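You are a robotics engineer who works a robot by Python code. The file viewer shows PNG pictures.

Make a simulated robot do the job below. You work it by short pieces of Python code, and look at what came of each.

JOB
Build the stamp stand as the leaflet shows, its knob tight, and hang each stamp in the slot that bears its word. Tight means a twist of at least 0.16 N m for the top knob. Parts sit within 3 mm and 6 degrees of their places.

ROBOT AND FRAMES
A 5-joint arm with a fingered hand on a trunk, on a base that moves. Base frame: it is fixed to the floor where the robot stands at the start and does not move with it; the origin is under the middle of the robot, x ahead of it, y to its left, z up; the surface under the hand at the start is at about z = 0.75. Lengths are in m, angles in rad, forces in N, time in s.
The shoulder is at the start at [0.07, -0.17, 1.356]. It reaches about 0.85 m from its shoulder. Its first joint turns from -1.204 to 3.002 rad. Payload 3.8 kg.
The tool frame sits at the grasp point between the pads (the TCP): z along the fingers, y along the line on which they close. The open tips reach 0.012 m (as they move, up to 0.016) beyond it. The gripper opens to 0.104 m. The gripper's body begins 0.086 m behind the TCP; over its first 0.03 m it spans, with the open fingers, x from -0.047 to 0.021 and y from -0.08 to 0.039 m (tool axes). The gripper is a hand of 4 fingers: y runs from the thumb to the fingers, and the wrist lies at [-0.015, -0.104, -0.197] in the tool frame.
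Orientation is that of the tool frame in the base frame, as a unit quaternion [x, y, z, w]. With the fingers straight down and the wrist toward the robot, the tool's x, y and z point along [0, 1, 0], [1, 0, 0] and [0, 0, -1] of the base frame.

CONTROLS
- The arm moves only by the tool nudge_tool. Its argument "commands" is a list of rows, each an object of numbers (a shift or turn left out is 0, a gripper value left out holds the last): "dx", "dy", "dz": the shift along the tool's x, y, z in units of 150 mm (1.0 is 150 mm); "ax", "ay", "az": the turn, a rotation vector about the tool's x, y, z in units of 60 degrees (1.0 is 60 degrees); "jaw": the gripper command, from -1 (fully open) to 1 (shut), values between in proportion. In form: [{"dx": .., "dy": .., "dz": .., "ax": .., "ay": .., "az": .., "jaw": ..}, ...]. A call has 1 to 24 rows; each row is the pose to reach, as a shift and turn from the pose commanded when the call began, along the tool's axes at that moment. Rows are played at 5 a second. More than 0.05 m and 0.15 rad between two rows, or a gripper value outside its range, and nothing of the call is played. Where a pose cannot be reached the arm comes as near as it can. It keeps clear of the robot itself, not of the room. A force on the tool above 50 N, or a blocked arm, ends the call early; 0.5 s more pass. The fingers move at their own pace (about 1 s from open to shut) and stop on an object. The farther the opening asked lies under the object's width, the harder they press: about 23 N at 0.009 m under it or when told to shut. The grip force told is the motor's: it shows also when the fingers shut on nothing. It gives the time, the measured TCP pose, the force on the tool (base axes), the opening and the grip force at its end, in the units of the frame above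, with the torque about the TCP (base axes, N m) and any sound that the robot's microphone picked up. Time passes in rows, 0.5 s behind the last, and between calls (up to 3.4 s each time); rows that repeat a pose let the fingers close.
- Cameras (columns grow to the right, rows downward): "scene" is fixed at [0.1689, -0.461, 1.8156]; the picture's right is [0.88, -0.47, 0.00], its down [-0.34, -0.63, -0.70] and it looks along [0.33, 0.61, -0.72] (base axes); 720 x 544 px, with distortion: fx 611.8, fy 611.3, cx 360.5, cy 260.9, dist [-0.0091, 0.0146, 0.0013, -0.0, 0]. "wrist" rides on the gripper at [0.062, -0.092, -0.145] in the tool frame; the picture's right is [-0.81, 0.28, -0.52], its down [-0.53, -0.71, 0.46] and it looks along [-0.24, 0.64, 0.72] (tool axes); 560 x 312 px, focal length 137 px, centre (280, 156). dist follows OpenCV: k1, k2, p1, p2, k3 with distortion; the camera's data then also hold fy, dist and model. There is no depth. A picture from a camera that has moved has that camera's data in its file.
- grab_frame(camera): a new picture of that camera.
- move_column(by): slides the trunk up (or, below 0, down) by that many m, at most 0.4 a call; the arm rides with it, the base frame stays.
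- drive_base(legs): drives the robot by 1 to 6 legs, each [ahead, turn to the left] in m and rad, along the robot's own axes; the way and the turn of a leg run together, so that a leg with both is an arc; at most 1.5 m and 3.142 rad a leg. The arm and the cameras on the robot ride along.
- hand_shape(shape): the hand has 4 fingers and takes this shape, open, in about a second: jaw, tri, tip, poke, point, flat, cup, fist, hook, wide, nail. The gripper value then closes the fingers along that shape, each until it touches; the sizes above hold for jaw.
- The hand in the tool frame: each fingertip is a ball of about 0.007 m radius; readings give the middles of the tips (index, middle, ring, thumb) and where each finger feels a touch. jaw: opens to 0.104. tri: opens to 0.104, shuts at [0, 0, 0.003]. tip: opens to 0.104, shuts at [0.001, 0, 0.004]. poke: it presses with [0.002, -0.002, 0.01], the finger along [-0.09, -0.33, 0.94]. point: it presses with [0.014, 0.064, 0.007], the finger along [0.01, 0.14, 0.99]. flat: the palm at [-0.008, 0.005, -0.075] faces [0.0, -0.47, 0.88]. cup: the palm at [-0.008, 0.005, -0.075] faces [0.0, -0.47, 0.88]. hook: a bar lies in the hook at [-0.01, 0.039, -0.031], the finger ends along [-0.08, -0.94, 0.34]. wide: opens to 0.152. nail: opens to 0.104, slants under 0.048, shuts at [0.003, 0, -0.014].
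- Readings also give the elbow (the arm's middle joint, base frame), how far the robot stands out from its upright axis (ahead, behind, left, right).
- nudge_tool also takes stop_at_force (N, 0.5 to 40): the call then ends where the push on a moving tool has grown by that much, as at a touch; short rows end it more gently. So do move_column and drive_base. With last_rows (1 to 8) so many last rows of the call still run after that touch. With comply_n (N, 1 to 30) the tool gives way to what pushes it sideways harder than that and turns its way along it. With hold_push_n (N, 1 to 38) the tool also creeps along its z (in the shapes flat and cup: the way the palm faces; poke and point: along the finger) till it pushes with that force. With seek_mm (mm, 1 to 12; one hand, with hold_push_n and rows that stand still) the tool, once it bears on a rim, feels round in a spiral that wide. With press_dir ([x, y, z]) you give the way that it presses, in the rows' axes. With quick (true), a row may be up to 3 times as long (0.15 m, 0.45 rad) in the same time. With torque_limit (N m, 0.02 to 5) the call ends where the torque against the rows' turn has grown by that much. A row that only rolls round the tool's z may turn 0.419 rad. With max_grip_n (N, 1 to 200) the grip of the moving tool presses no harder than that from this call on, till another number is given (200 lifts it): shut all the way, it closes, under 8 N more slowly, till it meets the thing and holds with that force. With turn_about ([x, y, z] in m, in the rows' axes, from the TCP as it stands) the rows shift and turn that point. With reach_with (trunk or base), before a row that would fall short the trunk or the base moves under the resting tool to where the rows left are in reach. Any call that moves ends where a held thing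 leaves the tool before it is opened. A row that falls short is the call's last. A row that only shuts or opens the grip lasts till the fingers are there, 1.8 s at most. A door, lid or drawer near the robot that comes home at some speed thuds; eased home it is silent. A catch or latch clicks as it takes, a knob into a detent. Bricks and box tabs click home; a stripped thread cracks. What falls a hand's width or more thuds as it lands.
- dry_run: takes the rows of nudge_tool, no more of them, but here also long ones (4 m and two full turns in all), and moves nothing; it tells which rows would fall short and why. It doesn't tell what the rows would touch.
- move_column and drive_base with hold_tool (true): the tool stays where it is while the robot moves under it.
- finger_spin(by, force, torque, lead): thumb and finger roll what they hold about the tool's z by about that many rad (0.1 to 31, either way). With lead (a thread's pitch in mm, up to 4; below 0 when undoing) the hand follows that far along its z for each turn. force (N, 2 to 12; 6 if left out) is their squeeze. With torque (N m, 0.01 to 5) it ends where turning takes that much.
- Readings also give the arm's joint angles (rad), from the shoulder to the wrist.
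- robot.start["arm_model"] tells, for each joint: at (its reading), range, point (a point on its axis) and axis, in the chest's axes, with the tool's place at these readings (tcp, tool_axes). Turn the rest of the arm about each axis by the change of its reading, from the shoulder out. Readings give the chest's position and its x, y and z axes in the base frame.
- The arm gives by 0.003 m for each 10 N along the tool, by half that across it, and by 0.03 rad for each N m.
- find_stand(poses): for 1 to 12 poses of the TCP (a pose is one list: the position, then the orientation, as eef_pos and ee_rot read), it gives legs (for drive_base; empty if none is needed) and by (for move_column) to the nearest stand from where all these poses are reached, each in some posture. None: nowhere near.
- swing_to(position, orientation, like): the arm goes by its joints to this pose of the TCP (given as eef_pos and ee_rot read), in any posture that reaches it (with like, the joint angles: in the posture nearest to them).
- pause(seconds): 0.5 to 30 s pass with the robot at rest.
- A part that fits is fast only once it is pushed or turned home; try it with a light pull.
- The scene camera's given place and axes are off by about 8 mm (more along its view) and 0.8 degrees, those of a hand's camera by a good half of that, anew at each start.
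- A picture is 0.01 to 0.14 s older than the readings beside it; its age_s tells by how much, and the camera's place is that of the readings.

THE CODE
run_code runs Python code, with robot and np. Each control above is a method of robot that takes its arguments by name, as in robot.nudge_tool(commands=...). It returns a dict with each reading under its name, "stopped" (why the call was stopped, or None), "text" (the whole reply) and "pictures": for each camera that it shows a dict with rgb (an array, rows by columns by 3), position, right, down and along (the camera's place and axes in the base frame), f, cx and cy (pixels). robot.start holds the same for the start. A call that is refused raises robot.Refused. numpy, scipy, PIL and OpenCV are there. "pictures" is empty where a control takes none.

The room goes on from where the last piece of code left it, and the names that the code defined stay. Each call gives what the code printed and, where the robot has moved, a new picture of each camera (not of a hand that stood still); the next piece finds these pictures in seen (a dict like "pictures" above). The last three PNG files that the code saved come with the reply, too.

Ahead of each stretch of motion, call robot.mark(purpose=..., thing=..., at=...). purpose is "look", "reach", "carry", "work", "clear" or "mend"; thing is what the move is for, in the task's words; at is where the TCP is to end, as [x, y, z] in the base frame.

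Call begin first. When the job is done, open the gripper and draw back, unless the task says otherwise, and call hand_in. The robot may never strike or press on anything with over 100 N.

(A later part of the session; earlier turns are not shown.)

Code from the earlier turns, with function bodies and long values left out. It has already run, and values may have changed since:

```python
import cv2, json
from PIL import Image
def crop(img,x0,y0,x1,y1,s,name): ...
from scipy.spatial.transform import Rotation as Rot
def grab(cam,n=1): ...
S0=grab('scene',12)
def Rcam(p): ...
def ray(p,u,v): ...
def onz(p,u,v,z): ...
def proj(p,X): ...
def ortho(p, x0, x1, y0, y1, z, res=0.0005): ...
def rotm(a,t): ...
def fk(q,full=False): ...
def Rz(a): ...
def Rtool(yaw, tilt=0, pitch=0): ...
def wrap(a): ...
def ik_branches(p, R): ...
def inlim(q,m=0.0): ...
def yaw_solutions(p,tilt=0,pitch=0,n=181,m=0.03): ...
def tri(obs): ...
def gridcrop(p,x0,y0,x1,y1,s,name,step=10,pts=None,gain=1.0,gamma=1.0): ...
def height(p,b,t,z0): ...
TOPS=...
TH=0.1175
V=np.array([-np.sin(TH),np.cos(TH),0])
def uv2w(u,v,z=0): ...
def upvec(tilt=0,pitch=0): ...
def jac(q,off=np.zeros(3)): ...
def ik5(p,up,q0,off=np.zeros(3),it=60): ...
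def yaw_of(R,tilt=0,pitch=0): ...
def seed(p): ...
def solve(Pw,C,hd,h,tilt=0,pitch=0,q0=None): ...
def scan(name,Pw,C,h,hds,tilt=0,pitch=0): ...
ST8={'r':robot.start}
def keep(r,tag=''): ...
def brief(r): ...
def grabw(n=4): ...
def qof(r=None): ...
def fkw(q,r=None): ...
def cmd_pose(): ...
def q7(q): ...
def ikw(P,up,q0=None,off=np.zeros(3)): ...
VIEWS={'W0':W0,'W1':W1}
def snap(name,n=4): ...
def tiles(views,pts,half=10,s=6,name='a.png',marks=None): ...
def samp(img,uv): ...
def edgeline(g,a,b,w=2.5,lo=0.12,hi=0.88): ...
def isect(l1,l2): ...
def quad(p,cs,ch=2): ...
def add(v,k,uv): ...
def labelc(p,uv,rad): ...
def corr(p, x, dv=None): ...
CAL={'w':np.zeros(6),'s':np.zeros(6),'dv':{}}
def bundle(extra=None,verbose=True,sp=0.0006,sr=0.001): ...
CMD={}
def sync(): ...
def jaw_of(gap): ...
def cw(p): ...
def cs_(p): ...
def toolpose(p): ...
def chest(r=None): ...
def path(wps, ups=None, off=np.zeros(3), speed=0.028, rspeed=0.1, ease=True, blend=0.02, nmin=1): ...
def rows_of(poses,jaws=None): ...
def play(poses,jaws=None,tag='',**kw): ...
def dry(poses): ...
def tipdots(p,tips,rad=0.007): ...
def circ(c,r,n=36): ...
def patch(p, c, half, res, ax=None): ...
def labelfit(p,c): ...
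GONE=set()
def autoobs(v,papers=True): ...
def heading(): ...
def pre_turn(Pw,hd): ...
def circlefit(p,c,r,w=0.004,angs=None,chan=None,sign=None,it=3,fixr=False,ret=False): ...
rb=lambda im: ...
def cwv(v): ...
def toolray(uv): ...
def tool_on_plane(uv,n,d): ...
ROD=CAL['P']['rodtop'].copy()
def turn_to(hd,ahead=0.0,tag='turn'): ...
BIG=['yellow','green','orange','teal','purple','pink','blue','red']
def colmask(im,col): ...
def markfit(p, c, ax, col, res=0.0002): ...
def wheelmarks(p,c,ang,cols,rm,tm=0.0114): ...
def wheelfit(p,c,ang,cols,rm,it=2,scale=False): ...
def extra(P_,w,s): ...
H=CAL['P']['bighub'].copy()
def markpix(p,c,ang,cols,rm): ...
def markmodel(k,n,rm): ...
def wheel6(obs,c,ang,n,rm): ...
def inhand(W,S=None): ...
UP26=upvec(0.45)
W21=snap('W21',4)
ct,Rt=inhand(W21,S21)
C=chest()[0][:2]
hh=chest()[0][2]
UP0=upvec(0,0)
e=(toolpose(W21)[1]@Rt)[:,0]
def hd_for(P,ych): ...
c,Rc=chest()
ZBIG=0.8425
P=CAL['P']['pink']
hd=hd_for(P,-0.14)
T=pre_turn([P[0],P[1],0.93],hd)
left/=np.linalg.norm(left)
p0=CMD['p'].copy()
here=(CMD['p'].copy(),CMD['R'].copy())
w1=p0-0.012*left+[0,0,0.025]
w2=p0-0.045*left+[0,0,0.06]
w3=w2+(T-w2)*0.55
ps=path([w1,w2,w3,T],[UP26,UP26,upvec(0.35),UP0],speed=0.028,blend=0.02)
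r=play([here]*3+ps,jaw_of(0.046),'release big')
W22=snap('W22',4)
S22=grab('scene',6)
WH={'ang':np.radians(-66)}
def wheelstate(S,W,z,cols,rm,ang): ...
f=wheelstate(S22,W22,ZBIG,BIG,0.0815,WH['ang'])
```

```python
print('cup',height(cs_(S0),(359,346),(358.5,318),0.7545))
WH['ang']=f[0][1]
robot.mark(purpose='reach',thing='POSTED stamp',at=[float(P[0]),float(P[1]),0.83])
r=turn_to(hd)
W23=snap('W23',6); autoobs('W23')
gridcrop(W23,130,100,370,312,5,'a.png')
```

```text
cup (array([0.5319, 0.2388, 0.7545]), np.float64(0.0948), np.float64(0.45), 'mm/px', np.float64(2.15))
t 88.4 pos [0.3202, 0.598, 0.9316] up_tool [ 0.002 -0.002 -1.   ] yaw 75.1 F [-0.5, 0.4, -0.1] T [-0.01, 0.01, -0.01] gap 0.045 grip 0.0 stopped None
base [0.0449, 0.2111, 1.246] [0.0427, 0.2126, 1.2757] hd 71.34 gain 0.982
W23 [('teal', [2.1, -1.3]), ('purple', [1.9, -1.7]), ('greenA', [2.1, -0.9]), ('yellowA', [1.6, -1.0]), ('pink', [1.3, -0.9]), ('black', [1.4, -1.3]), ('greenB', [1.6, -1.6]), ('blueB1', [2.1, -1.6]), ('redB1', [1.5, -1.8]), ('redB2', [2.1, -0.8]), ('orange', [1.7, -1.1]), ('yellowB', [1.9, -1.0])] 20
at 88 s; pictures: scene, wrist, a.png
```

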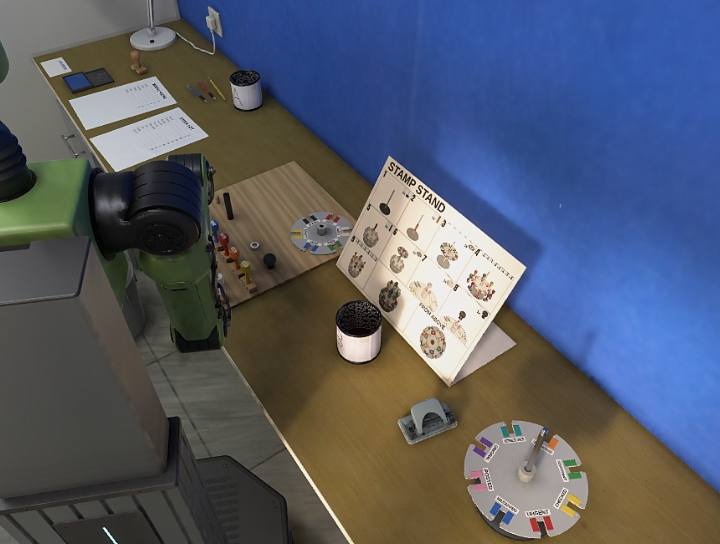

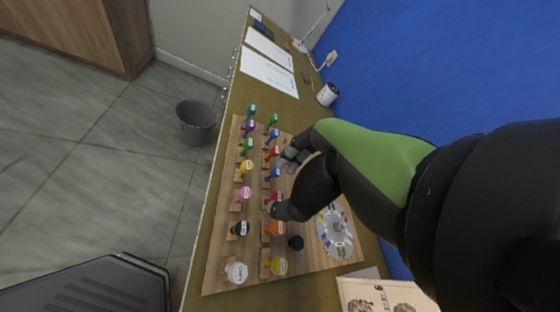

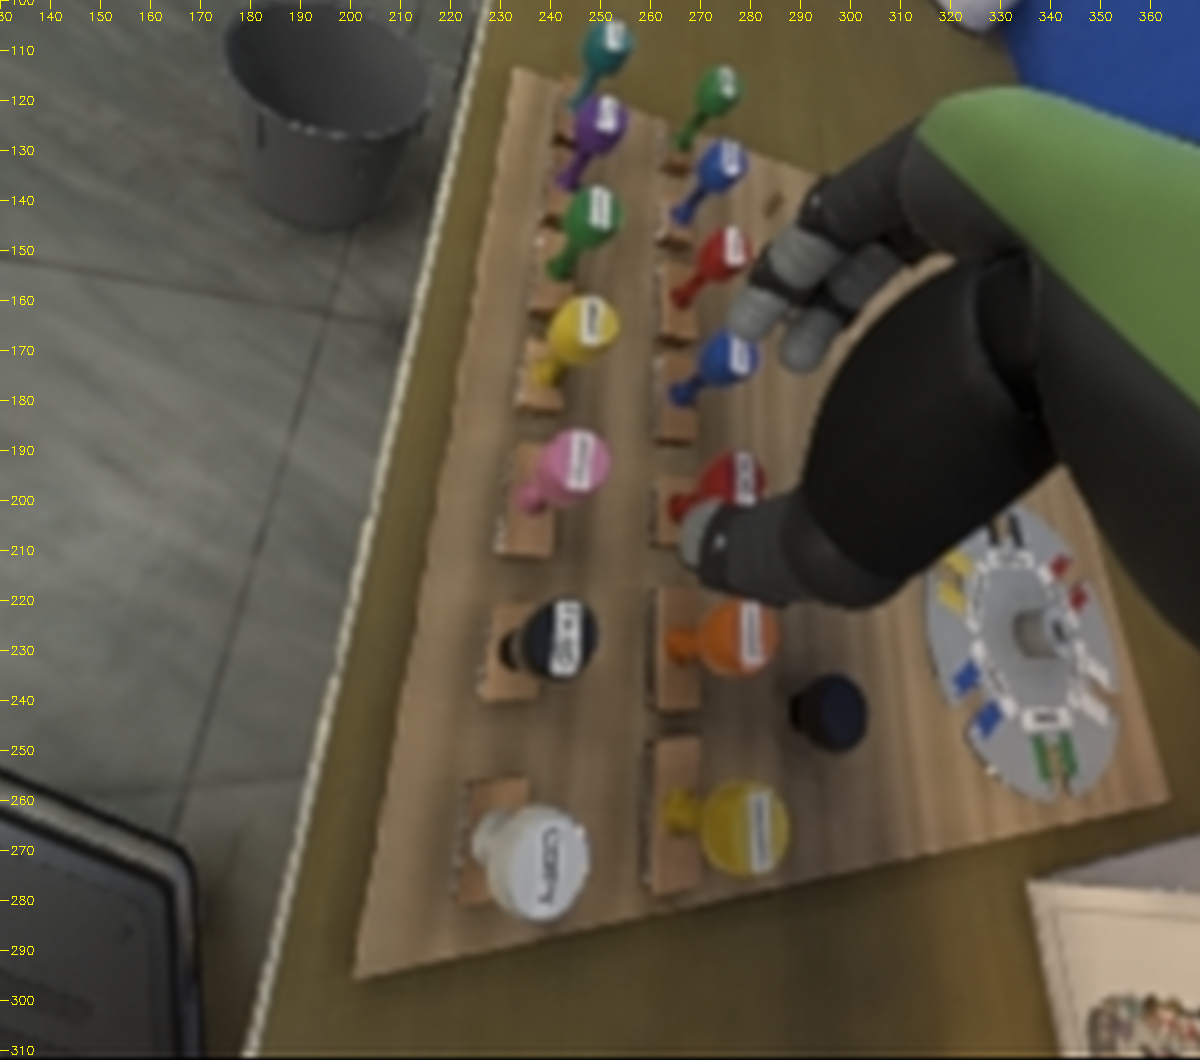

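```python
for v in VIEWS:
    if v[0]=='W':
        W=VIEWS[v]; tp,R=toolpose(W); rd=W['read']; p,Rf=fkw(qof(rd),rd)
        print(v,'cam-eef',((tp-rd['eef_pos'])*1000).round(1),'fk-eef',((p-rd['eef_pos'])*1000).round(1),'rot cam-eef',(Rot.from_matrix(R@Rot.from_quat(rd['ee_rot']).as_matrix().T).as_rotvec()*1000).round(1))
print(CMD['p'],toolpose(W23)[0])
add('W23','t3',(200.8,295.8)); add('W23','t1',(233,113)); add('W23','leafL',(335.5,276)); add('W23','smallhub',(341.8,225.8))
bundle(extra)
def side(p,c,res=0.0002,w=0.035,z0=0.755,z1=0.85):
    d=np.array(c)-p['position']; d[2]=0; d/=np.linalg.norm(d); rt=np.array([d[1],-d[0],0])
    t=np.arange(-w,w,res); z=np.arange(z1,z0,-res); X=np.array([c[0],c[1],0])+t[None,:,None]*rt+z[:,None,None]*np.array([0,0,1.])
    uv=proj(p,X).astype(np.float32); im=cv2.remap(p['rgb'],uv[...,0],uv[...,1],cv2.INTER_CUBIC); im=np.clip(im*1.3,0,255).astype(np.uint8)
    for zz in np.arange(np.ceil(z0*100)/100,z1,0.01):
        y=int((z1-zz)/res); cv2.line(im,(0,y),(10,y),(255,255,0),1); cv2.putText(im,'%.2f'%zz,(12,y+4),0,0.35,(255,255,0),1)
    for tt in np.arange(-0.02,0.021,0.005): x=int((tt+w)/res); cv2.line(im,(x,0),(x,8),(255,255,0),1)
    print('elev',np.degrees(np.arctan2(p['position'][2]-0.81,np.linalg.norm((np.array(c)-p['position'])[:2]))).round(0),end=' ')
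    return im
Image.fromarray(np.hstack([side(cwv('W23'),CAL['P'][k]) for k in ('greenB','blueB1','teal')]+[side(cs_(S0),CAL['P']['white'])])).save('a.png')
for k in ('pink','teal','t1','rodtop'): print(k,CAL['P'][k])
```

```text
W0 cam-eef [-1.1  0.3 -1. ] fk-eef [-0.9 -0.4 -0.5] rot cam-eef [-0.2 -0.2  0.1]
W1 cam-eef [0.6 0.3 2.2] fk-eef [0.5 0.4 2.3] rot cam-eef [-0.5 -0.3 -2. ]
W2 cam-eef [-0.7  0.8 -0. ] fk-eef [-0.7  0.2 -0.4] rot cam-eef [-2.1  4.1  1.7]
W3 cam-eef [-0.8 -1.   1.4] fk-eef [-2.3 -0.4  0.9] rot cam-eef [1.8 2.3 0.1]
W4 cam-eef [-0.7  1.2  1.4] fk-eef [-1.9  0.7  2.2] rot cam-eef [1.8 0.1 2.3]
W5 cam-eef [0.  1.4 0.3] fk-eef [-1.4  0.5 -0.4] rot cam-eef [ 0.5 -0.6 -0.3]
W6 cam-eef [-1.2  0.5  0.4] fk-eef [-2.   0.3  0.1] rot cam-eef [-2.4  0.8  1.9]
W7 cam-eef [-1.6 -1.4  0.7] fk-eef [-1.9 -0.9  1.1] rot cam-eef [-1.2  0.5  1. ]
W8 cam-eef [-0.4  0.6 -1. ] fk-eef [-1.1  0.7 -0.4] rot cam-eef [ 1.7 -1.6  0.3]
W9 cam-eef [-0.3 -1.  -0.4] fk-eef [-0.7 -0.1  0.3] rot cam-eef [-2.1  1.8  1.3]
W10 cam-eef [-1.2 -0.1  0.5] fk-eef [-0.7 -0.9  0.7] rot cam-eef [2.1 0.7 1.2]
W11 cam-eef [-3.5 -1.   0.5] fk-eef [-3.3 -0.7 -0.6] rot cam-eef [0.  0.4 0.9]
W12 cam-eef [ 0.7  1.  -0.4] fk-eef [-0.1  1.2 -1.9] rot cam-eef [-2.3 -1.  -1.4]
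W13 cam-eef [ 0.3 -0.8  0. ] fk-eef [-1.3 -1.1 -0.3] rot cam-eef [ 2.3 -2.7 -0.1]
W14 cam-eef [ 0.9 -0.5  0. ] fk-eef [-0.6 -1.1 -1.3] rot cam-eef [ 0.5 -0.3  1.6]
W15 cam-eef [-0.4 -0.1  0.7] fk-eef [0.  0.1 0.2] rot cam-eef [ 0.2 -0.4  1.2]
W16 cam-eef [ 0.2 -0.2  1.1] fk-eef [-0.1 -0.2  2.3] rot cam-eef [-1.   0.4  2.2]
W17 cam-eef [-0.2 -2.   0.6] fk-eef [ 0.6 -0.   3.2] rot cam-eef [ 0.7  0.5 -0.6]
W18 cam-eef [ 0.2 -0.6  1.6] fk-eef [1.  0.4 1.2] rot cam-eef [-1.5 -3.8  1.7]
W19 cam-eef [-1.8  0.2 -0.5] fk-eef [1.4 1.5 0.4] rot cam-eef [ 0.3 -0.1  1.6]
W20 cam-eef [-1.3 -0.   1.2] fk-eef [0.3 1.3 0.2] rot cam-eef [-0.5  0.7 -0.6]
W21 cam-eef [-0.4 -0.6  0.2] fk-eef [1.1 0.5 0.4] rot cam-eef [-1.9  0.5 -0.1]
W22 cam-eef [-1.2 -0.   1.5] fk-eef [ 0.1  1.  -0. ] rot cam-eef [-3.2  1.2 -0.7]
W23 cam-eef [ 1.1  0.3 -1.3] fk-eef [ 0.4  1.2 -1.8] rot cam-eef [ 0.2 -0.5 -1.8]
[0.3204 0.5986 0.93  ] [0.3213 0.5983 0.9303]
S0 rms 0.18 []
W1 rms 0.18 [('smallhub', [-0.6, -0.5])]
W2 rms 0.13 []
W3 rms 0.06 []
W0 rms 0.33 [('leafB', [-0.7, -0.3]), ('rodfoot', [0.6, 0.2])]
W4 rms 0.06 []
W7 rms 0.39 [('leafB', [-0.1, -1.0])]
W5 rms 0.08 []
W6 rms 0.09 []
W13 rms 0.14 []
W14 rms 0.14 []
W23 rms 0.14 []
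w [ 0.0013 -0.0023  0.0011  0.0004 -0.0014  0.0041] sd [0.0009 0.001  0.0021 0.001  0.001  0.0011]
s [-0.0059 -0.0015 -0.0061  0.0066  0.0001 -0.0012] sd [0.0018 0.0021 0.0018 0.0012 0.0012 0.0012]
[[ 0.0001  0.0002 -0.0004 -0.0011 -0.0003  0.0006]
 [ 0.0009 -0.0003  0.      0.0003 -0.0005 -0.0003]
 [ 0.      0.0006 -0.      0.0001 -0.0001  0.0003]
 [-0.0003 -0.0007  0.0002 -0.     -0.      0.0002]
 [ 0.0001 -0.0005  0.0001 -0.0003 -0.0003 -0.0001]
 [ 0.0004  0.0003  0.0001  0.0001 -0.0008 -0.0007]
 [-0.0003 -0.0002  0.0003  0.0004  0.0008  0.0002]
 [ 0.0003  0.     -0.0009 -0.0007 -0.0002 -0.0003]
 [ 0.0003 -0.0003 -0.0001 -0.0005 -0.0001 -0.0008]
 [-0.0008  0.0003  0.0002  0.0002  0.0006  0.0001]
 [-0.0009  0.0004  0.0002  0.0006  0.0002  0.0007]]
elev 39.0 elev 44.0 elev 41.0 elev 46.0 pink [0.3036 0.6093 0.8396]
teal [0.277  0.8313 0.8397]
t1 [0.2389 0.8581 0.7644]
rodtop [ 0.6228 -0.1825  0.9941]
at 88 s; pictures: a.png
```

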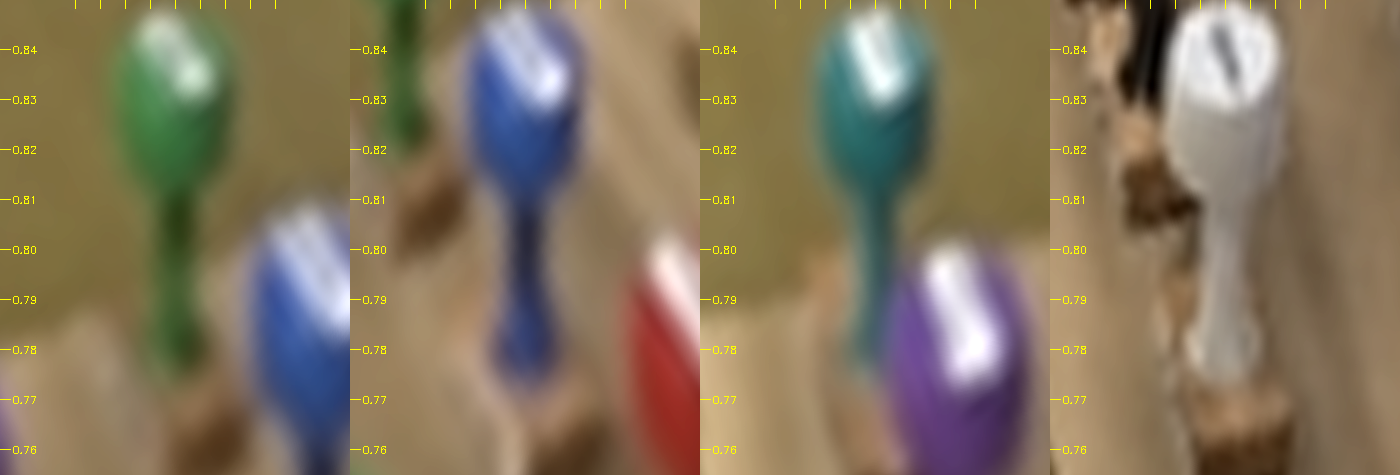

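```python
extra0=extra
def extra(P_,w,s):
    zs=np.array([P_[k][2] for k in P_ if k.startswith('bm')])
    return np.r_[extra0(P_,w,s),(zs.mean()-0.7646)/0.0004,(P_['rodtop'][:2]-[0.6228,-0.1817])/0.0005]
bundle(extra,verbose=False); print(CAL['w'],CAL['s'])
for k in ('pink','teal','t1','rodtop','washer','smallhub','blacktube'): print(k,CAL['P'][k])
def snap(name,n=4):
    p=grabw(n); p['read']={k:v for k,v in ST8['r'].items() if k not in('pictures','text')}; p['cmd']=(CMD['p'].copy(),CMD['R'].copy()); VIEWS[name]=p; return p
W23['cmd']=(CMD['p'].copy(),CMD['R'].copy())
def cwf(W):
    o=cw(W); o['position']=o['position']+W['cmd'][0]-toolpose(W)[0]; return o
def trayoffset(W):
    p=cwf(W); ds=[]
    for k in TOPS:
        if k in GONE or k=='white': continue
        f=labelfit(p,CAL['P'][k])
        if f is not None and np.linalg.norm(f[0]-CAL['P'][k])<0.004: ds.append((k,f[0]-CAL['P'][k]))
    print('offsets',[(k,(d[:2]*1000).round(1).tolist()) for k,d in ds]); return np.median([d for k,d in ds],0) if ds else np.zeros(3)
off=trayoffset(W23); print(off)
SOFF=np.array([0,0.0003,0.0035]); ZTOP=CAL['P']['pink'][2]
def grasp_stamp(k,off):
    P=CAL['P'][k]+off; G=np.array([P[0],P[1],ZTOP-0.0095])
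    ps=path([G+[0,0,0.045],G],UP0,SOFF,speed=0.02,blend=0.02); n=len(ps)
    r=play(ps+[ps[-1]]*3,[jaw_of(0.035)]*(n+1)+[1.0,1.0],'grasp '+k,max_grip_n=8); print(r['fingertips'])
    return G
G=grasp_stamp('pink',off*0.7)
W24=snap('W24',6)
gridcrop(W24,190,110,350,290,7,'a.png',pts=proj(cwf(W24),circ(CAL['P']['pink'],0.011)))
```

```text
[ 0.0006 -0.0016  0.0027  0.0005 -0.0018  0.0038] [-0.0055 -0.0004 -0.0044  0.0067 -0.0003 -0.0014]
pink [0.3036 0.6098 0.8377]
teal [0.2768 0.8319 0.8377]
t1 [0.2387 0.8587 0.7624]
rodtop [ 0.623  -0.1821  0.9924]
washer [0.4423 0.6223 0.7715]
smallhub [0.6115 0.5923 0.7881]
blacktube [0.4264 0.7562 0.8424]
offsets [('teal', [0.6, -1.4]), ('purple', [0.4, -1.6]), ('greenA', [0.6, -0.8]), ('yellowA', [0.2, -0.8]), ('pink', [0.1, -0.7]), ('black', [0.1, -0.7]), ('greenB', [0.1, -1.6]), ('blueB1', [0.6, -1.7]), ('redB1', [-0.0, -1.6]), ('blueB2', [0.4, -3.2]), ('redB2', [0.3, -0.8]), ('orange', [0.1, -0.7]), ('yellowB', [0.2, -0.6])]
[ 0.0002 -0.0008  0.    ]
t 92.4 pos [0.3029, 0.6099, 0.8309] up_tool [-0.002 -0.002 -1.   ] yaw 78.2 F [-0.7, 0.5, 0.2] T [0.0, -0.01, 0.01] gap 0.0149 grip 7.0 stopped None
  >> ['mean force: [0.09, 0.14, 0.0]', 'touch: [[0.0061, 0.0106, 0.0042], [-0.0059, 0.0086, 0.0041], -, [0.0006, -0.0113, 0.0028]]']
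[[0.0098, 0.0164, 0.0041], [-0.009, 0.0138, 0.0038], [-0.0247, -0.0044, -0.0648], [0.0011, -0.0177, 0.0035]]
at 92 s; pictures: scene, wrist, a.png
```

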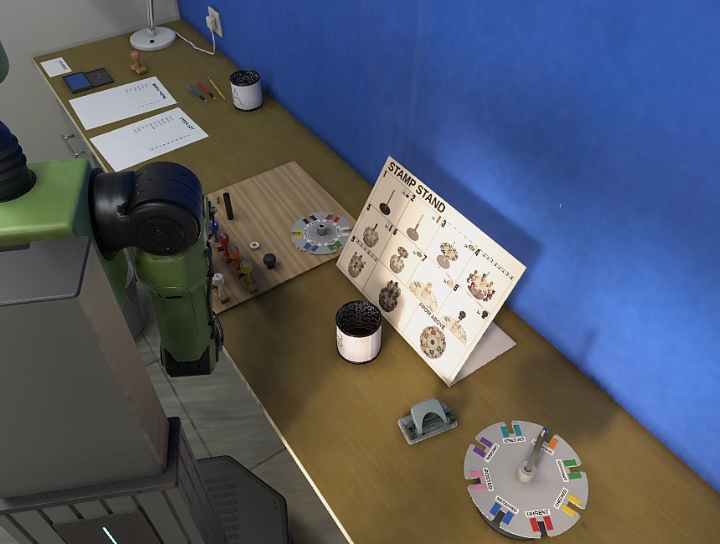

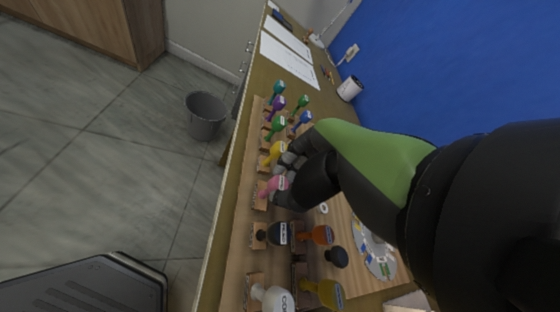

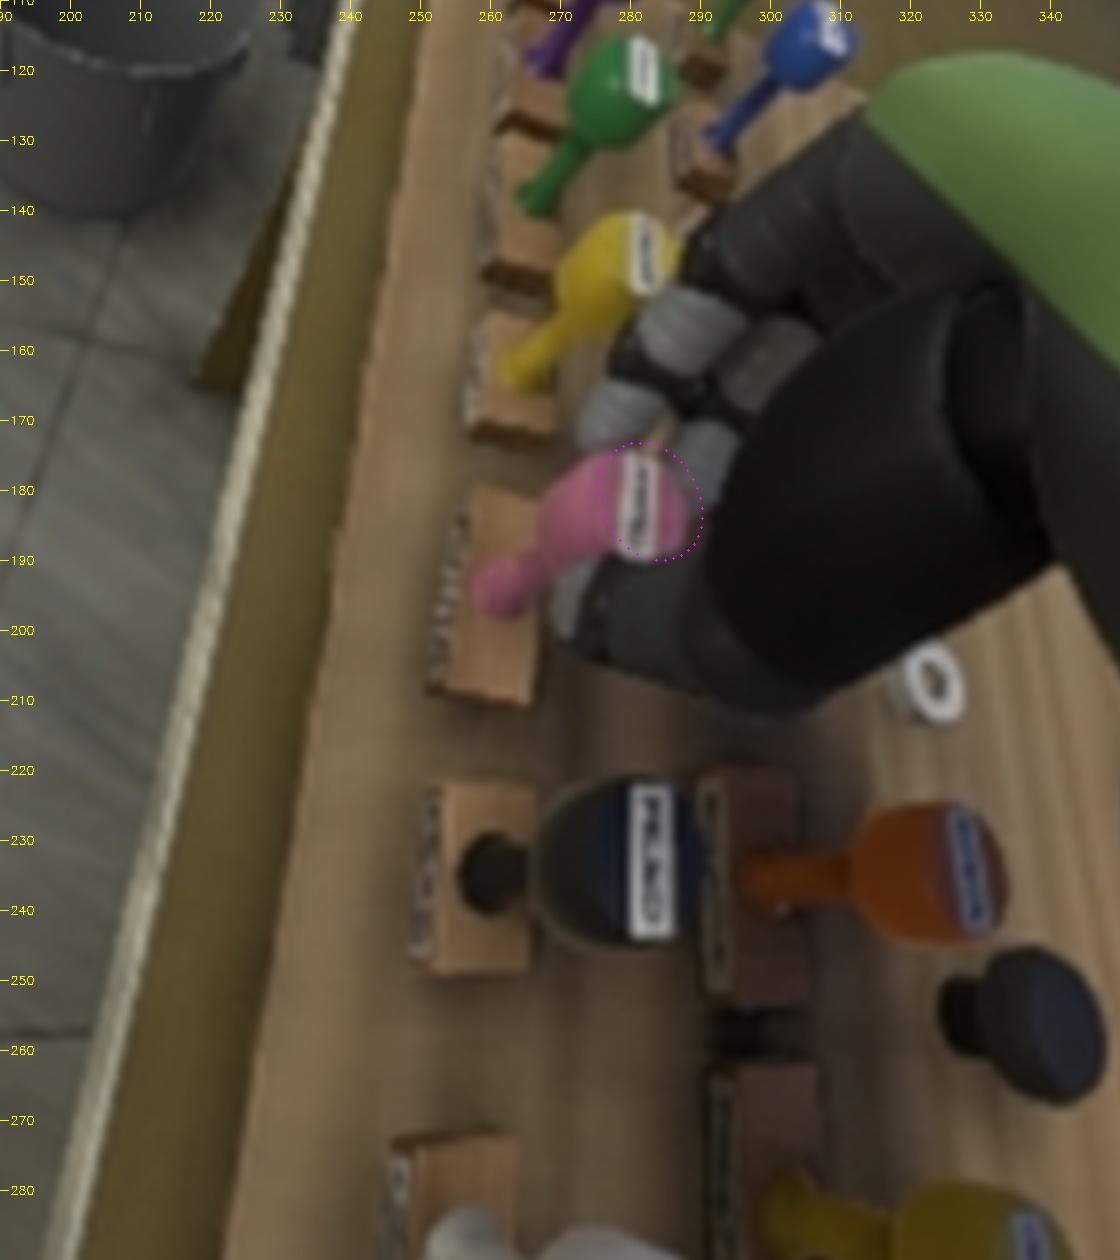

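```python
GONE.add('pink')
def ev(a): return np.array([np.cos(a),np.sin(a),0.])
def slot_ang(col,cols=BIG,key='ang'): return wrap(WH[key]+cols.index(col)*2*np.pi/len(cols))
def lift_and_turn(G,Pw,hd,z=0.965,rmax=0.575,zc=0.915):
    c,Rc=chest(); T=pre_turn([Pw[0],Pw[1],z],hd); d=T-c; d[2]=0; n=np.linalg.norm(d)
    if n>rmax: T=T-d/n*(n-rmax)
    ps=path([[G[0],G[1],zc+0.01],T],UP0,SOFF,speed=0.028,blend=0.02)
    r=play(ps,None,'lift')
    if r['stopped']: return r
    return turn_to(hd)
ph=slot_ang('pink'); print(np.degrees(ph))
robot.mark(purpose='carry',thing='POSTED stamp',at=[float(x) for x in (ROD*[1,1,0]+0.082*ev(np.radians(-100))+[0,0,0.858])])
r=lift_and_turn(G,ROD+0.13*ev(ph),np.radians(-22)); print(r['fingertips'])
W25=snap('W25',6); S25=grab('scene',4)
gridcrop(W25,225,150,315,230,14,'a.png')
f=wheelstate(S25,W25,ZBIG,BIG,0.0815,WH['ang'])
```

```text
159.05017537643445
t 94.7 pos [0.3624, 0.6911, 0.969] up_tool [ 0.002 -0.    -1.   ] yaw 72.1 F [0.2, 0.0, -0.3] T [-0.03, -0.02, -0.02] gap 0.0172 grip 8.1 stopped None
  >> ['touch: [[0.0059, 0.0109, 0.0032], [-0.0068, 0.0091, 0.0041], -, [0.0, -0.0111, 0.0029]]']
t 98.9 pos [0.5074, -0.1252, 0.9686] up_tool [ 0.003 -0.    -1.   ] yaw -20.0 F [0.0, -0.1, -0.5] T [-0.01, -0.02, 0.0] gap 0.0176 grip 7.9 stopped None
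base [0.0422, 0.2095, -0.36] [0.0424, 0.2124, 1.2757] hd -20.58 gain 0.995
  >> ['touch: [[0.0059, 0.0099, 0.0038], [-0.007, 0.0088, 0.0034], -, [0.0006, -0.0113, 0.0035]]']
[[0.0083, 0.0153, 0.0028], [-0.0088, 0.0125, 0.003], [-0.0255, -0.0042, -0.0659], [-0.0002, -0.0165, 0.0035]]
  centre [ 0.6224 -0.1822  0.8425] ang -65.96 n 14 rms 0.0007
  centre [ 0.624  -0.1822  0.8425] ang -66.43 n 8 rms 0.0013
at 99 s; pictures: scene, wrist, a.png
```

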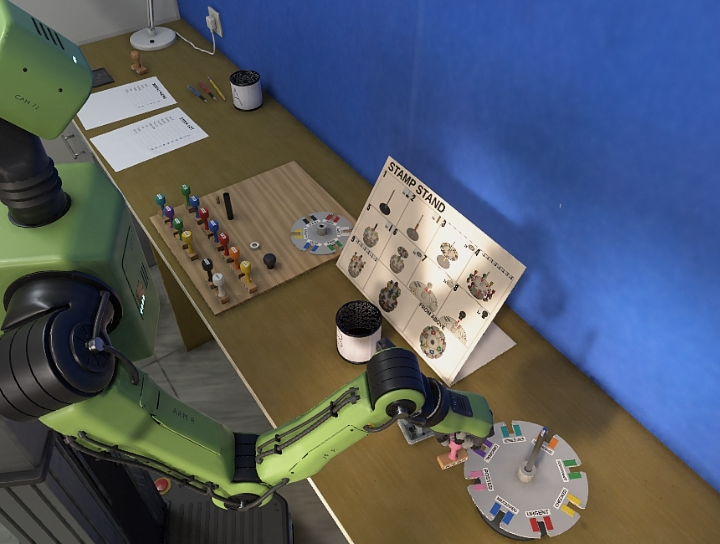

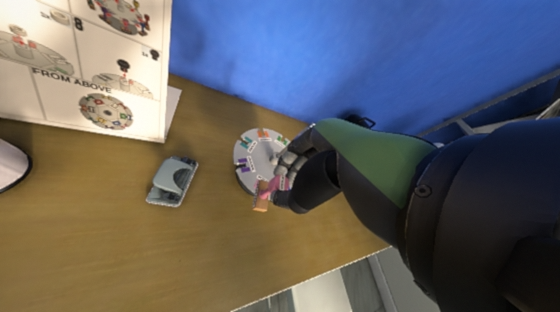

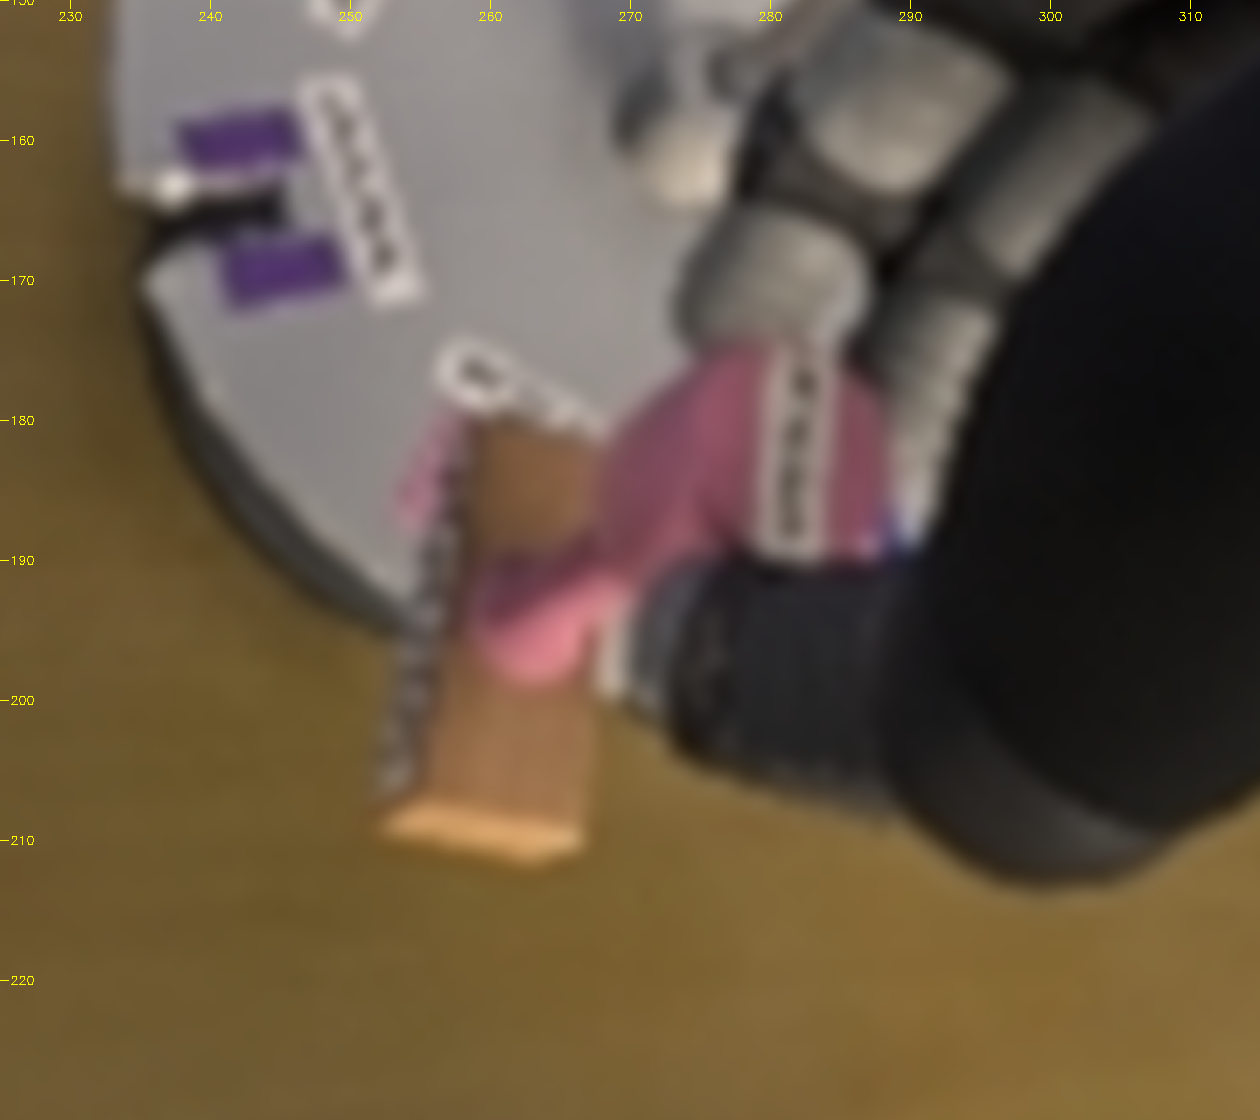

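```python
def toolcam(W):
    p=toolray((0,0))[2]; p['f32']=W['f32']; p['rgb']=W['rgb']; return p
def toolplane(W,z,half=0.035,res=0.0001):
    # picture of the plane at tool z; up = tool +y, left = tool +x
    p=toolcam(W); t=np.arange(-half,half,res); X=np.zeros((len(t),len(t),3)); X[...,0]=-t[None,:]; X[...,1]=-t[:,None]; X[...,2]=z
    uv=proj(p,X).astype(np.float32); im=cv2.remap(W['f32'].astype(np.float32),uv[...,0],uv[...,1],cv2.INTER_CUBIC)
    return np.clip(255*(np.clip(im,0,255)/255)**0.75,0,255).astype(np.uint8),(lambda x,y:(int(round((half-x)/res)),int(round((half-y)/res))))
def stampview(W,top,foot,yaw,L=0.046,name='a.png'):
    # yaw: direction of the block's long side, from tool +y toward tool +x
    e=np.array([np.sin(yaw),np.cos(yaw)]); n=np.array([e[1],-e[0]]); out=[]
    for z,c,(a,b),rad in ((-0.006,top,(0.0105,0.0037),0.011),(0.054,foot,(L/2,0.009),0.007)):
        im,f=toolplane(W,z); c=np.array(c)
        cs=[f(*(c+i*a*e+j*b*n)) for i,j in((1,1),(1,-1),(-1,-1),(-1,1))]
        cv2.polylines(im,[np.array(cs)],True,(0,255,255),1); cv2.circle(im,f(*c),int(rad/0.0001),(0,255,255),1); cv2.drawMarker(im,f(0,0),(255,255,0),0,10); out.append(im)
    Image.fromarray(np.hstack(out)).save(name)
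top=tool_on_plane((281.7,182.3),[0,0,1],-0.006); foot=tool_on_plane((262.6,195.2),[0,0,1],0.054)
a,b,c_=[tool_on_plane(u,[0,0,1],0.054) for u in((255,207.2),(266.7,209.3),(258.5,179.3))]
print(top,foot,np.linalg.norm(a-b),np.linalg.norm(a-c_),np.degrees(np.arctan2((c_-a)[0],(c_-a)[1])),(b+c_)/2)
Rg=W24['cmd'][1]; vt=Rg.T@V; yb=np.arctan2(vt[0],vt[1]); print('expected',np.degrees(yb))
stampview(W25,top[:2],foot[:2],yb)
```

```text
[ 0.0018 -0.0014 -0.006 ] [-0.0001 -0.0017  0.054 ] 0.019094132084906946 0.04392128556285682 16.53199249522823 [0.0011 0.0003 0.054 ]
expected 18.61368898925527
at 99 s; pictures: a.png
```

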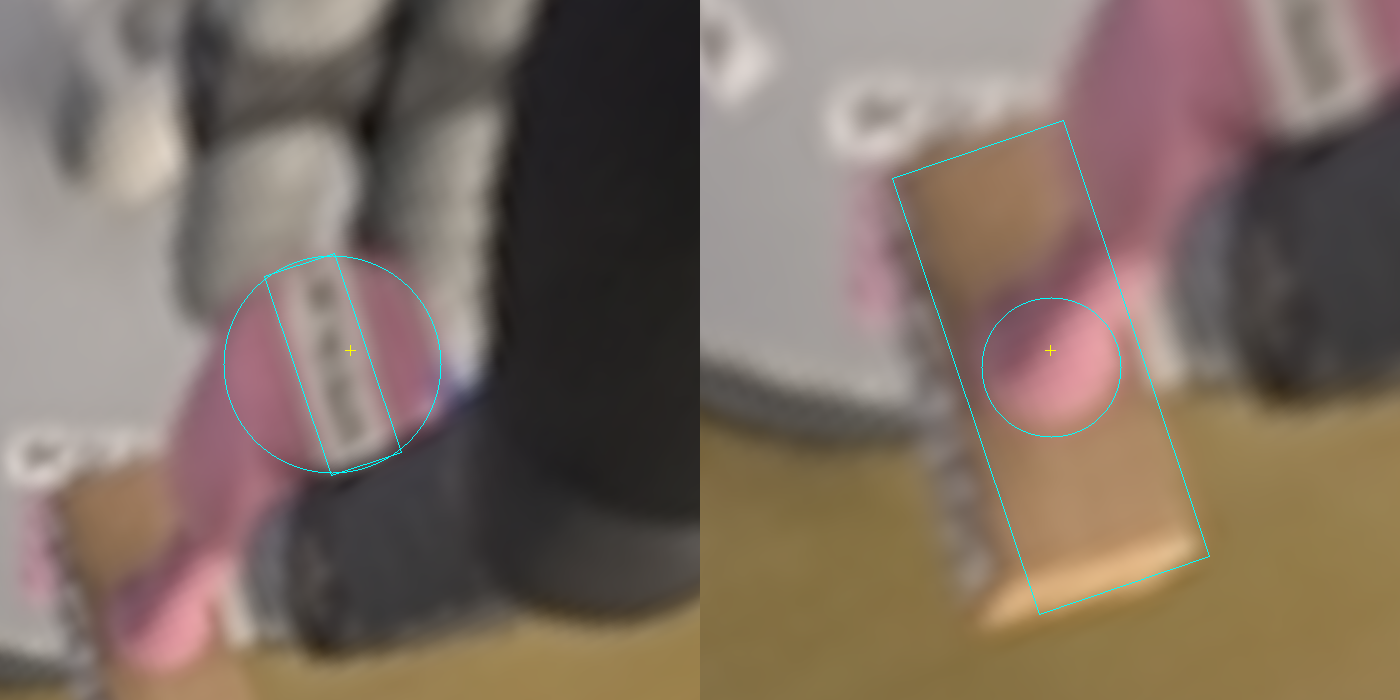

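```python
ims=[]
for v in ('W15','W16'):
    p=cw(VIEWS[v]); f=wheelfit(p,[H[0],H[1],0.7646],TH,BIG,0.0815,scale=True); print(f[:5])
    for col in ('purple','pink'):
        a=f[1]+BIG.index(col)*np.pi/4; im,X,_=patch(p,f[0]+0.085*ev(a),0.022,0.00012,-ev(a)); im=np.clip(im*1.3,0,255).astype(np.uint8); n=im.shape[0]
        for rr in np.arange(0.070,0.106,0.005):
            y=int(n/2+(rr-0.085)/0.00012); cv2.line(im,(0,y),(15,y),(255,255,0),1); cv2.putText(im,'%d'%round(rr*1000),(18,y+4),0,0.4,(255,255,0),1)
        for tt in np.arange(-0.015,0.016,0.005): x=int(n/2+tt/0.00012); cv2.line(im,(x,n-12),(x,n),(255,255,0),1)
        ims.append(im)
Image.fromarray(np.hstack(ims)).save('a.png')
NECK=np.array([0.001,-0.0008,0.031]); WC=np.array([0.6228,-0.1820,0.0]); ZIN=ZBIG-0.0015
ph=slot_ang('pink')
def polar(r,a,z): return WC+r*ev(a)+np.array([0,0,z])
ps=path([polar(0.136,ph,0.90),polar(0.134,ph,ZIN),polar(0.115,ph,ZIN)],UP0,NECK,speed=0.022,blend=0.008); dry(ps)
r=play(ps,None,'front of slot')
W26=snap('W26',4); S26=grab('scene',4)
f=wheelstate(S26,W26,ZBIG,BIG,0.0815,WH['ang'])
Image.fromarray(np.hstack([gridcrop(W26,230,130,330,230,7,None),gridcrop(S26,410,430,510,530,7,None)])).save('b.png')
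```

```text
(array([0.5757, 0.7907, 0.7646]), np.float64(0.12081136581143033), np.float64(1.002722281485281), 12, np.float64(0.00039013128120086646))
(array([0.577 , 0.7915, 0.7646]), np.float64(0.1192851032093798), np.float64(1.0019818103512939), 12, np.float64(0.00036924915409755247))
dry: every row is in reach
t 100.8 pos [0.5145, -0.1409, 0.8731] up_tool [ 0.005 -0.004 -1.   ] yaw -22.8 F [0.5, -0.2, -0.4] T [0.01, 0.02, -0.02] gap 0.0176 grip 8.3 stopped None
  >> ['touch: [[0.006, 0.011, 0.0027], [-0.0072, 0.0089, 0.0034], -, [0.0002, -0.0111, 0.003]]']
  centre [ 0.6223 -0.1821  0.8425] ang -65.93 n 10 rms 0.0002
  centre [ 0.6221 -0.1818  0.8425] ang -66.22 n 8 rms 0.0011
at 101 s; pictures: scene, wrist, a.png, b.png
```

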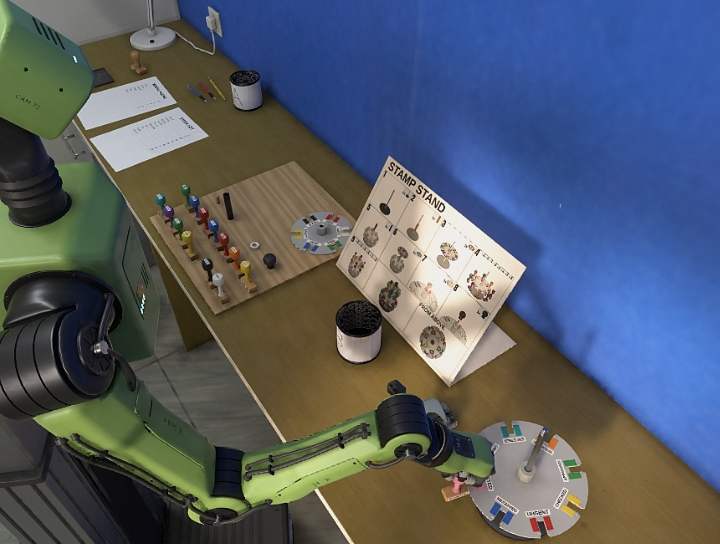

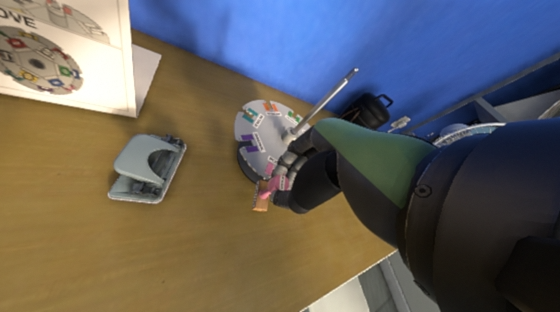

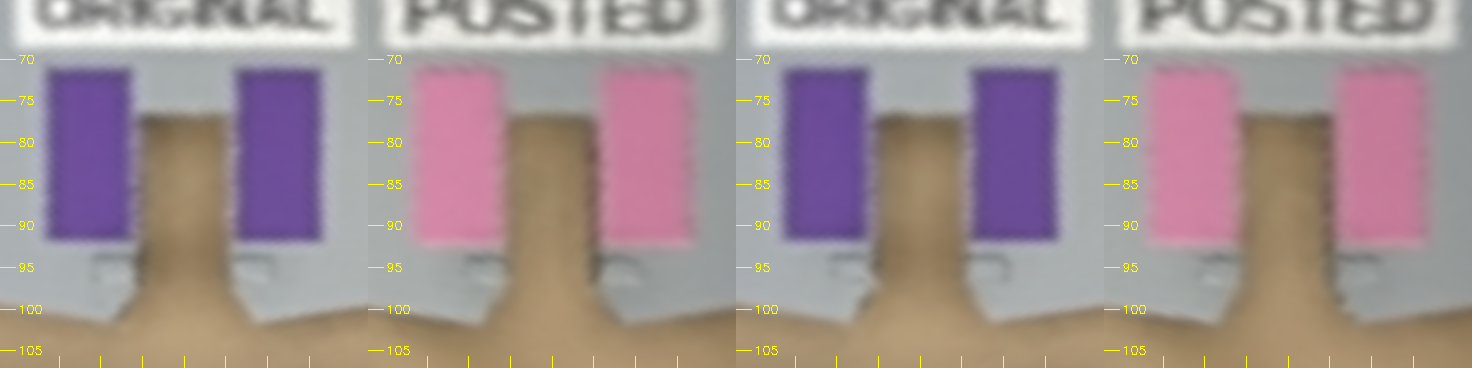

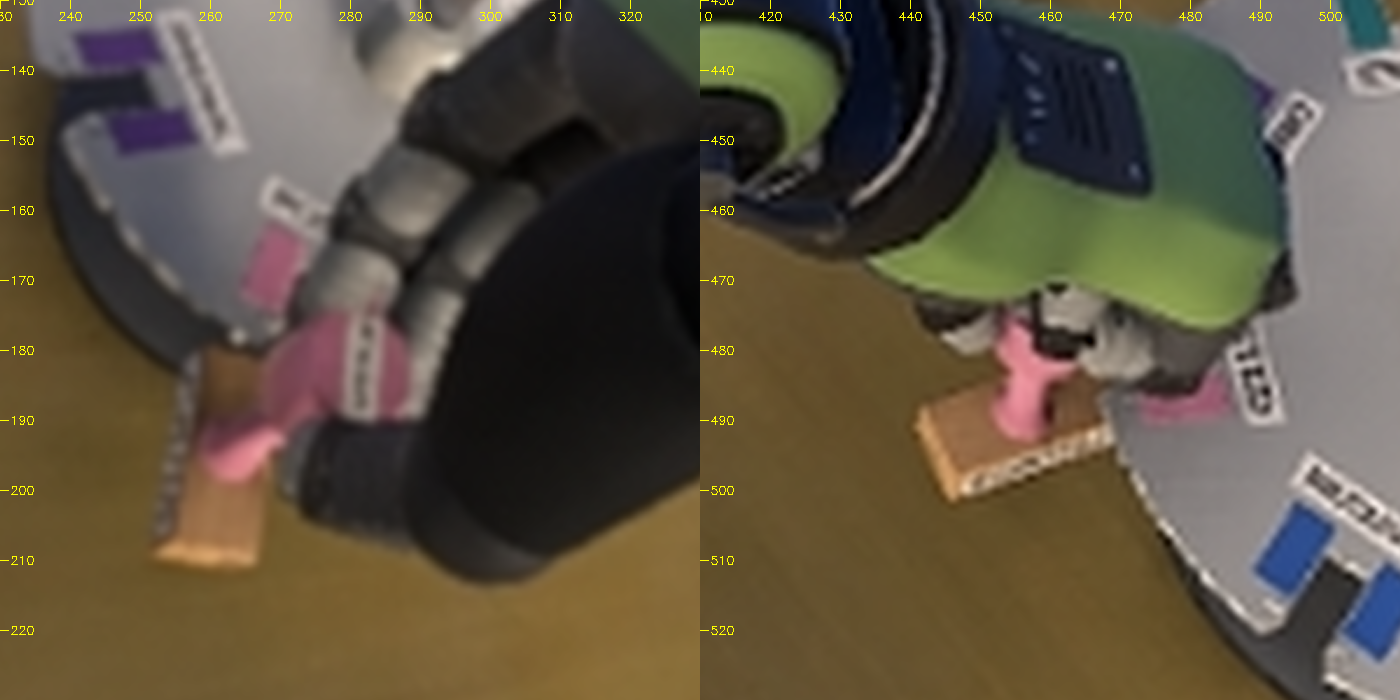

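```python
RS=0.0822
ps=path([polar(RS,ph,ZIN)],UP0,NECK,speed=0.005,ease=False)
r=play(ps,None,'insert',stop_at_force=3.0); n_=CMD['p']+CMD['R']@NECK-WC; print('r',np.hypot(*n_[:2]))
W27=snap('W27',4); S27=grab('scene',4)
f=wheelstate(S27,W27,ZBIG,BIG,0.0815,WH['ang'])
Image.fromarray(np.hstack([gridcrop(W27,230,130,330,230,7,None),gridcrop(S27,430,430,530,530,7,None)])).save('b.png')
def out_angle(yb,rs,z,guess=np.radians(100)):
    # azimuth at which the block is tangential, its front outward
    a=guess
    for _ in range(8):
        q,ok,_s=ikw(polar(rs,a,z),UP0,None,NECK); p,R=fkw(q); e=R@np.array([np.sin(yb),np.cos(yb),0]); a=np.arctan2(e[1],e[0])+np.pi/2
    return a,q
print(out_angle(np.radians(17),RS,ZIN))
```

```text
t 102.5 pos [0.5467, -0.1534, 0.8725] up_tool [ 0.004 -0.002 -1.   ] yaw -22.8 F [0.0, -0.8, -0.6] T [-0.02, -0.01, -0.01] gap 0.0176 grip 8.0 stopped None
  >> ['touch: [[0.0057, 0.0112, 0.003], [-0.0069, 0.0087, 0.0038], -, [0.0006, -0.0112, 0.0027]]']
r 0.08220008082512986
  centre [ 0.6222 -0.1822  0.8425] ang -65.61 n 10 rms 0.0005
  centre [ 0.6235 -0.1822  0.8425] ang -65.84 n 8 rms 0.0011
(np.float64(1.6795491812344177), array([ 0.538 , -0.1027,  1.3773, -1.2772, -0.1467]))
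at 103 s; pictures: scene, wrist, b.png
```

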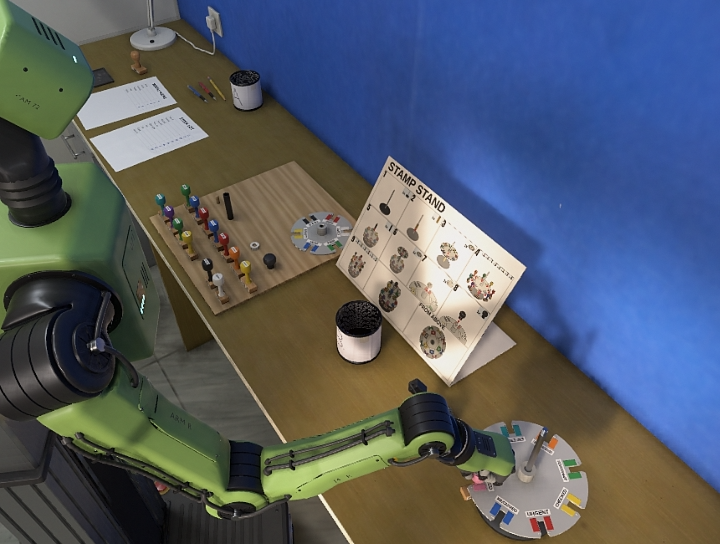

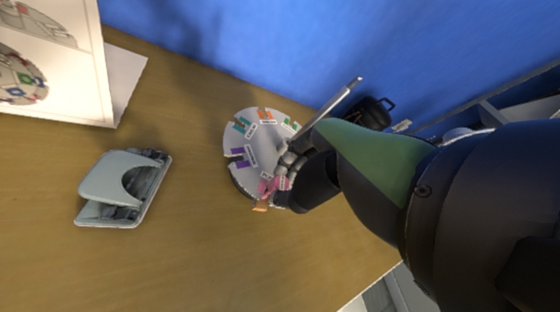

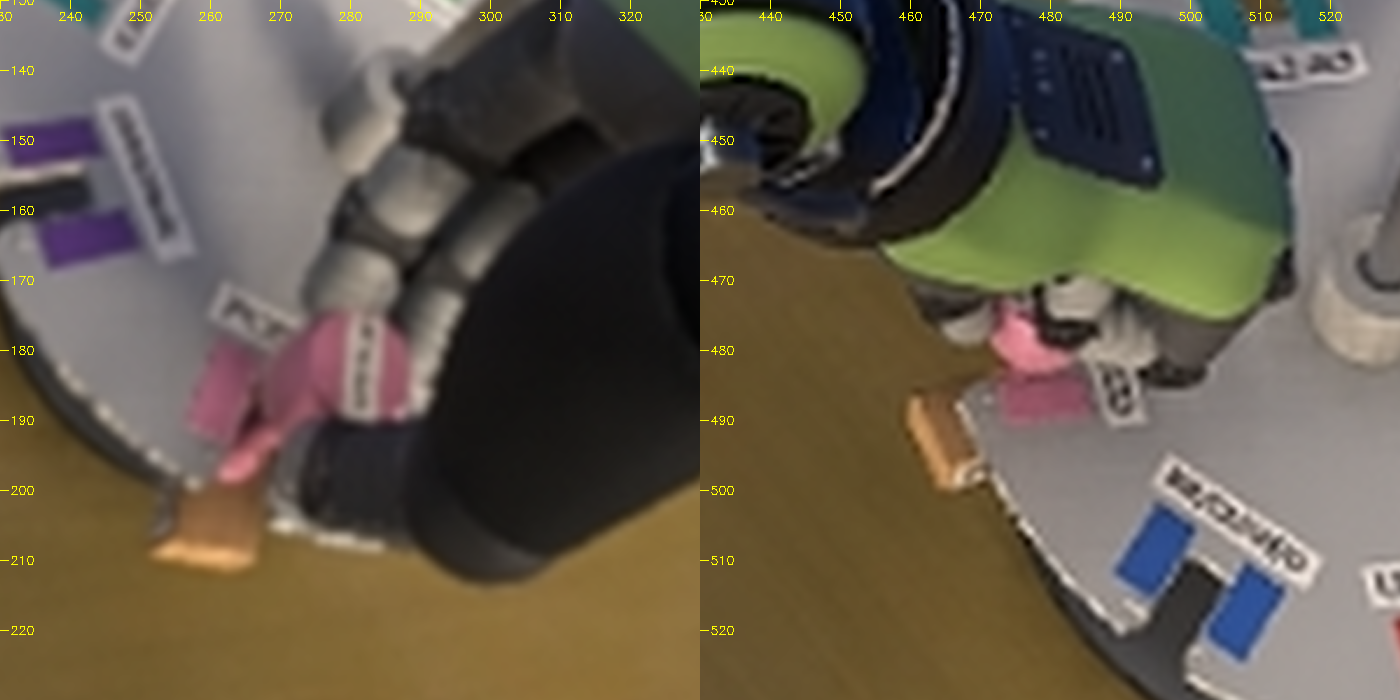

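```python
def arc(a0,a1,z0,z1,rs,step=0.005):
    n=max(2,int(np.ceil(abs(a1-a0)*rs/step))); q=qof(); out=[]
    if n>20: n=20
    for s in np.arange(1,n+1)/n:
        q,ok,_s=ikw(polar(rs,a0+(a1-a0)*s,z0+(z1-z0)*min(1,s*2)),UP0,q,NECK); assert ok; out.append(fkw(q))
    return out
ao,_=out_angle(np.radians(17),RS,ZIN-0.008); ao-=0.010
ps=arc(ph,ao,ZIN,ZIN-0.007,RS); dry(ps)
r=play(ps,None,'arc',stop_at_force=3.0); n_=CMD['p']+CMD['R']@NECK-WC; print('r',np.hypot(*n_[:2]),np.degrees(np.arctan2(n_[1],n_[0])))
W28=snap('W28',4); S28=grab('scene',4)
guess=WH['ang']+np.arctan2(n_[1],n_[0])-ph; print(np.degrees(guess))
f=wheelstate(S28,W28,ZBIG,BIG,0.0815,guess)
Image.fromarray(np.hstack([gridcrop(W28,230,130,330,230,7,None),gridcrop(S28,450,390,600,540,700/150,None)])).save('b.png')
```

```text
dry: every row is in reach
t 106.7 pos [0.6153, -0.1018, 0.8658] up_tool [ 0.003 -0.003 -1.   ] yaw -10.7 F [-0.3, 0.7, -0.1] T [0.0, 0.03, 0.03] gap 0.0176 grip 7.5 stopped None
  >> ['touch: [[0.0051, 0.0115, 0.003], [-0.0065, 0.0087, 0.0044], -, [0.0, -0.0108, 0.0033]]']
r 0.08220000017360554 95.57642774052992
-129.42357225947006
  centre [ 0.6224 -0.1829  0.8425] ang -127.62 n 12 rms 0.0003
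  centre [ 0.6221 -0.1816  0.8425] ang -128.22 n 8 rms 0.0012
at 107 s; pictures: scene, wrist, b.png
```

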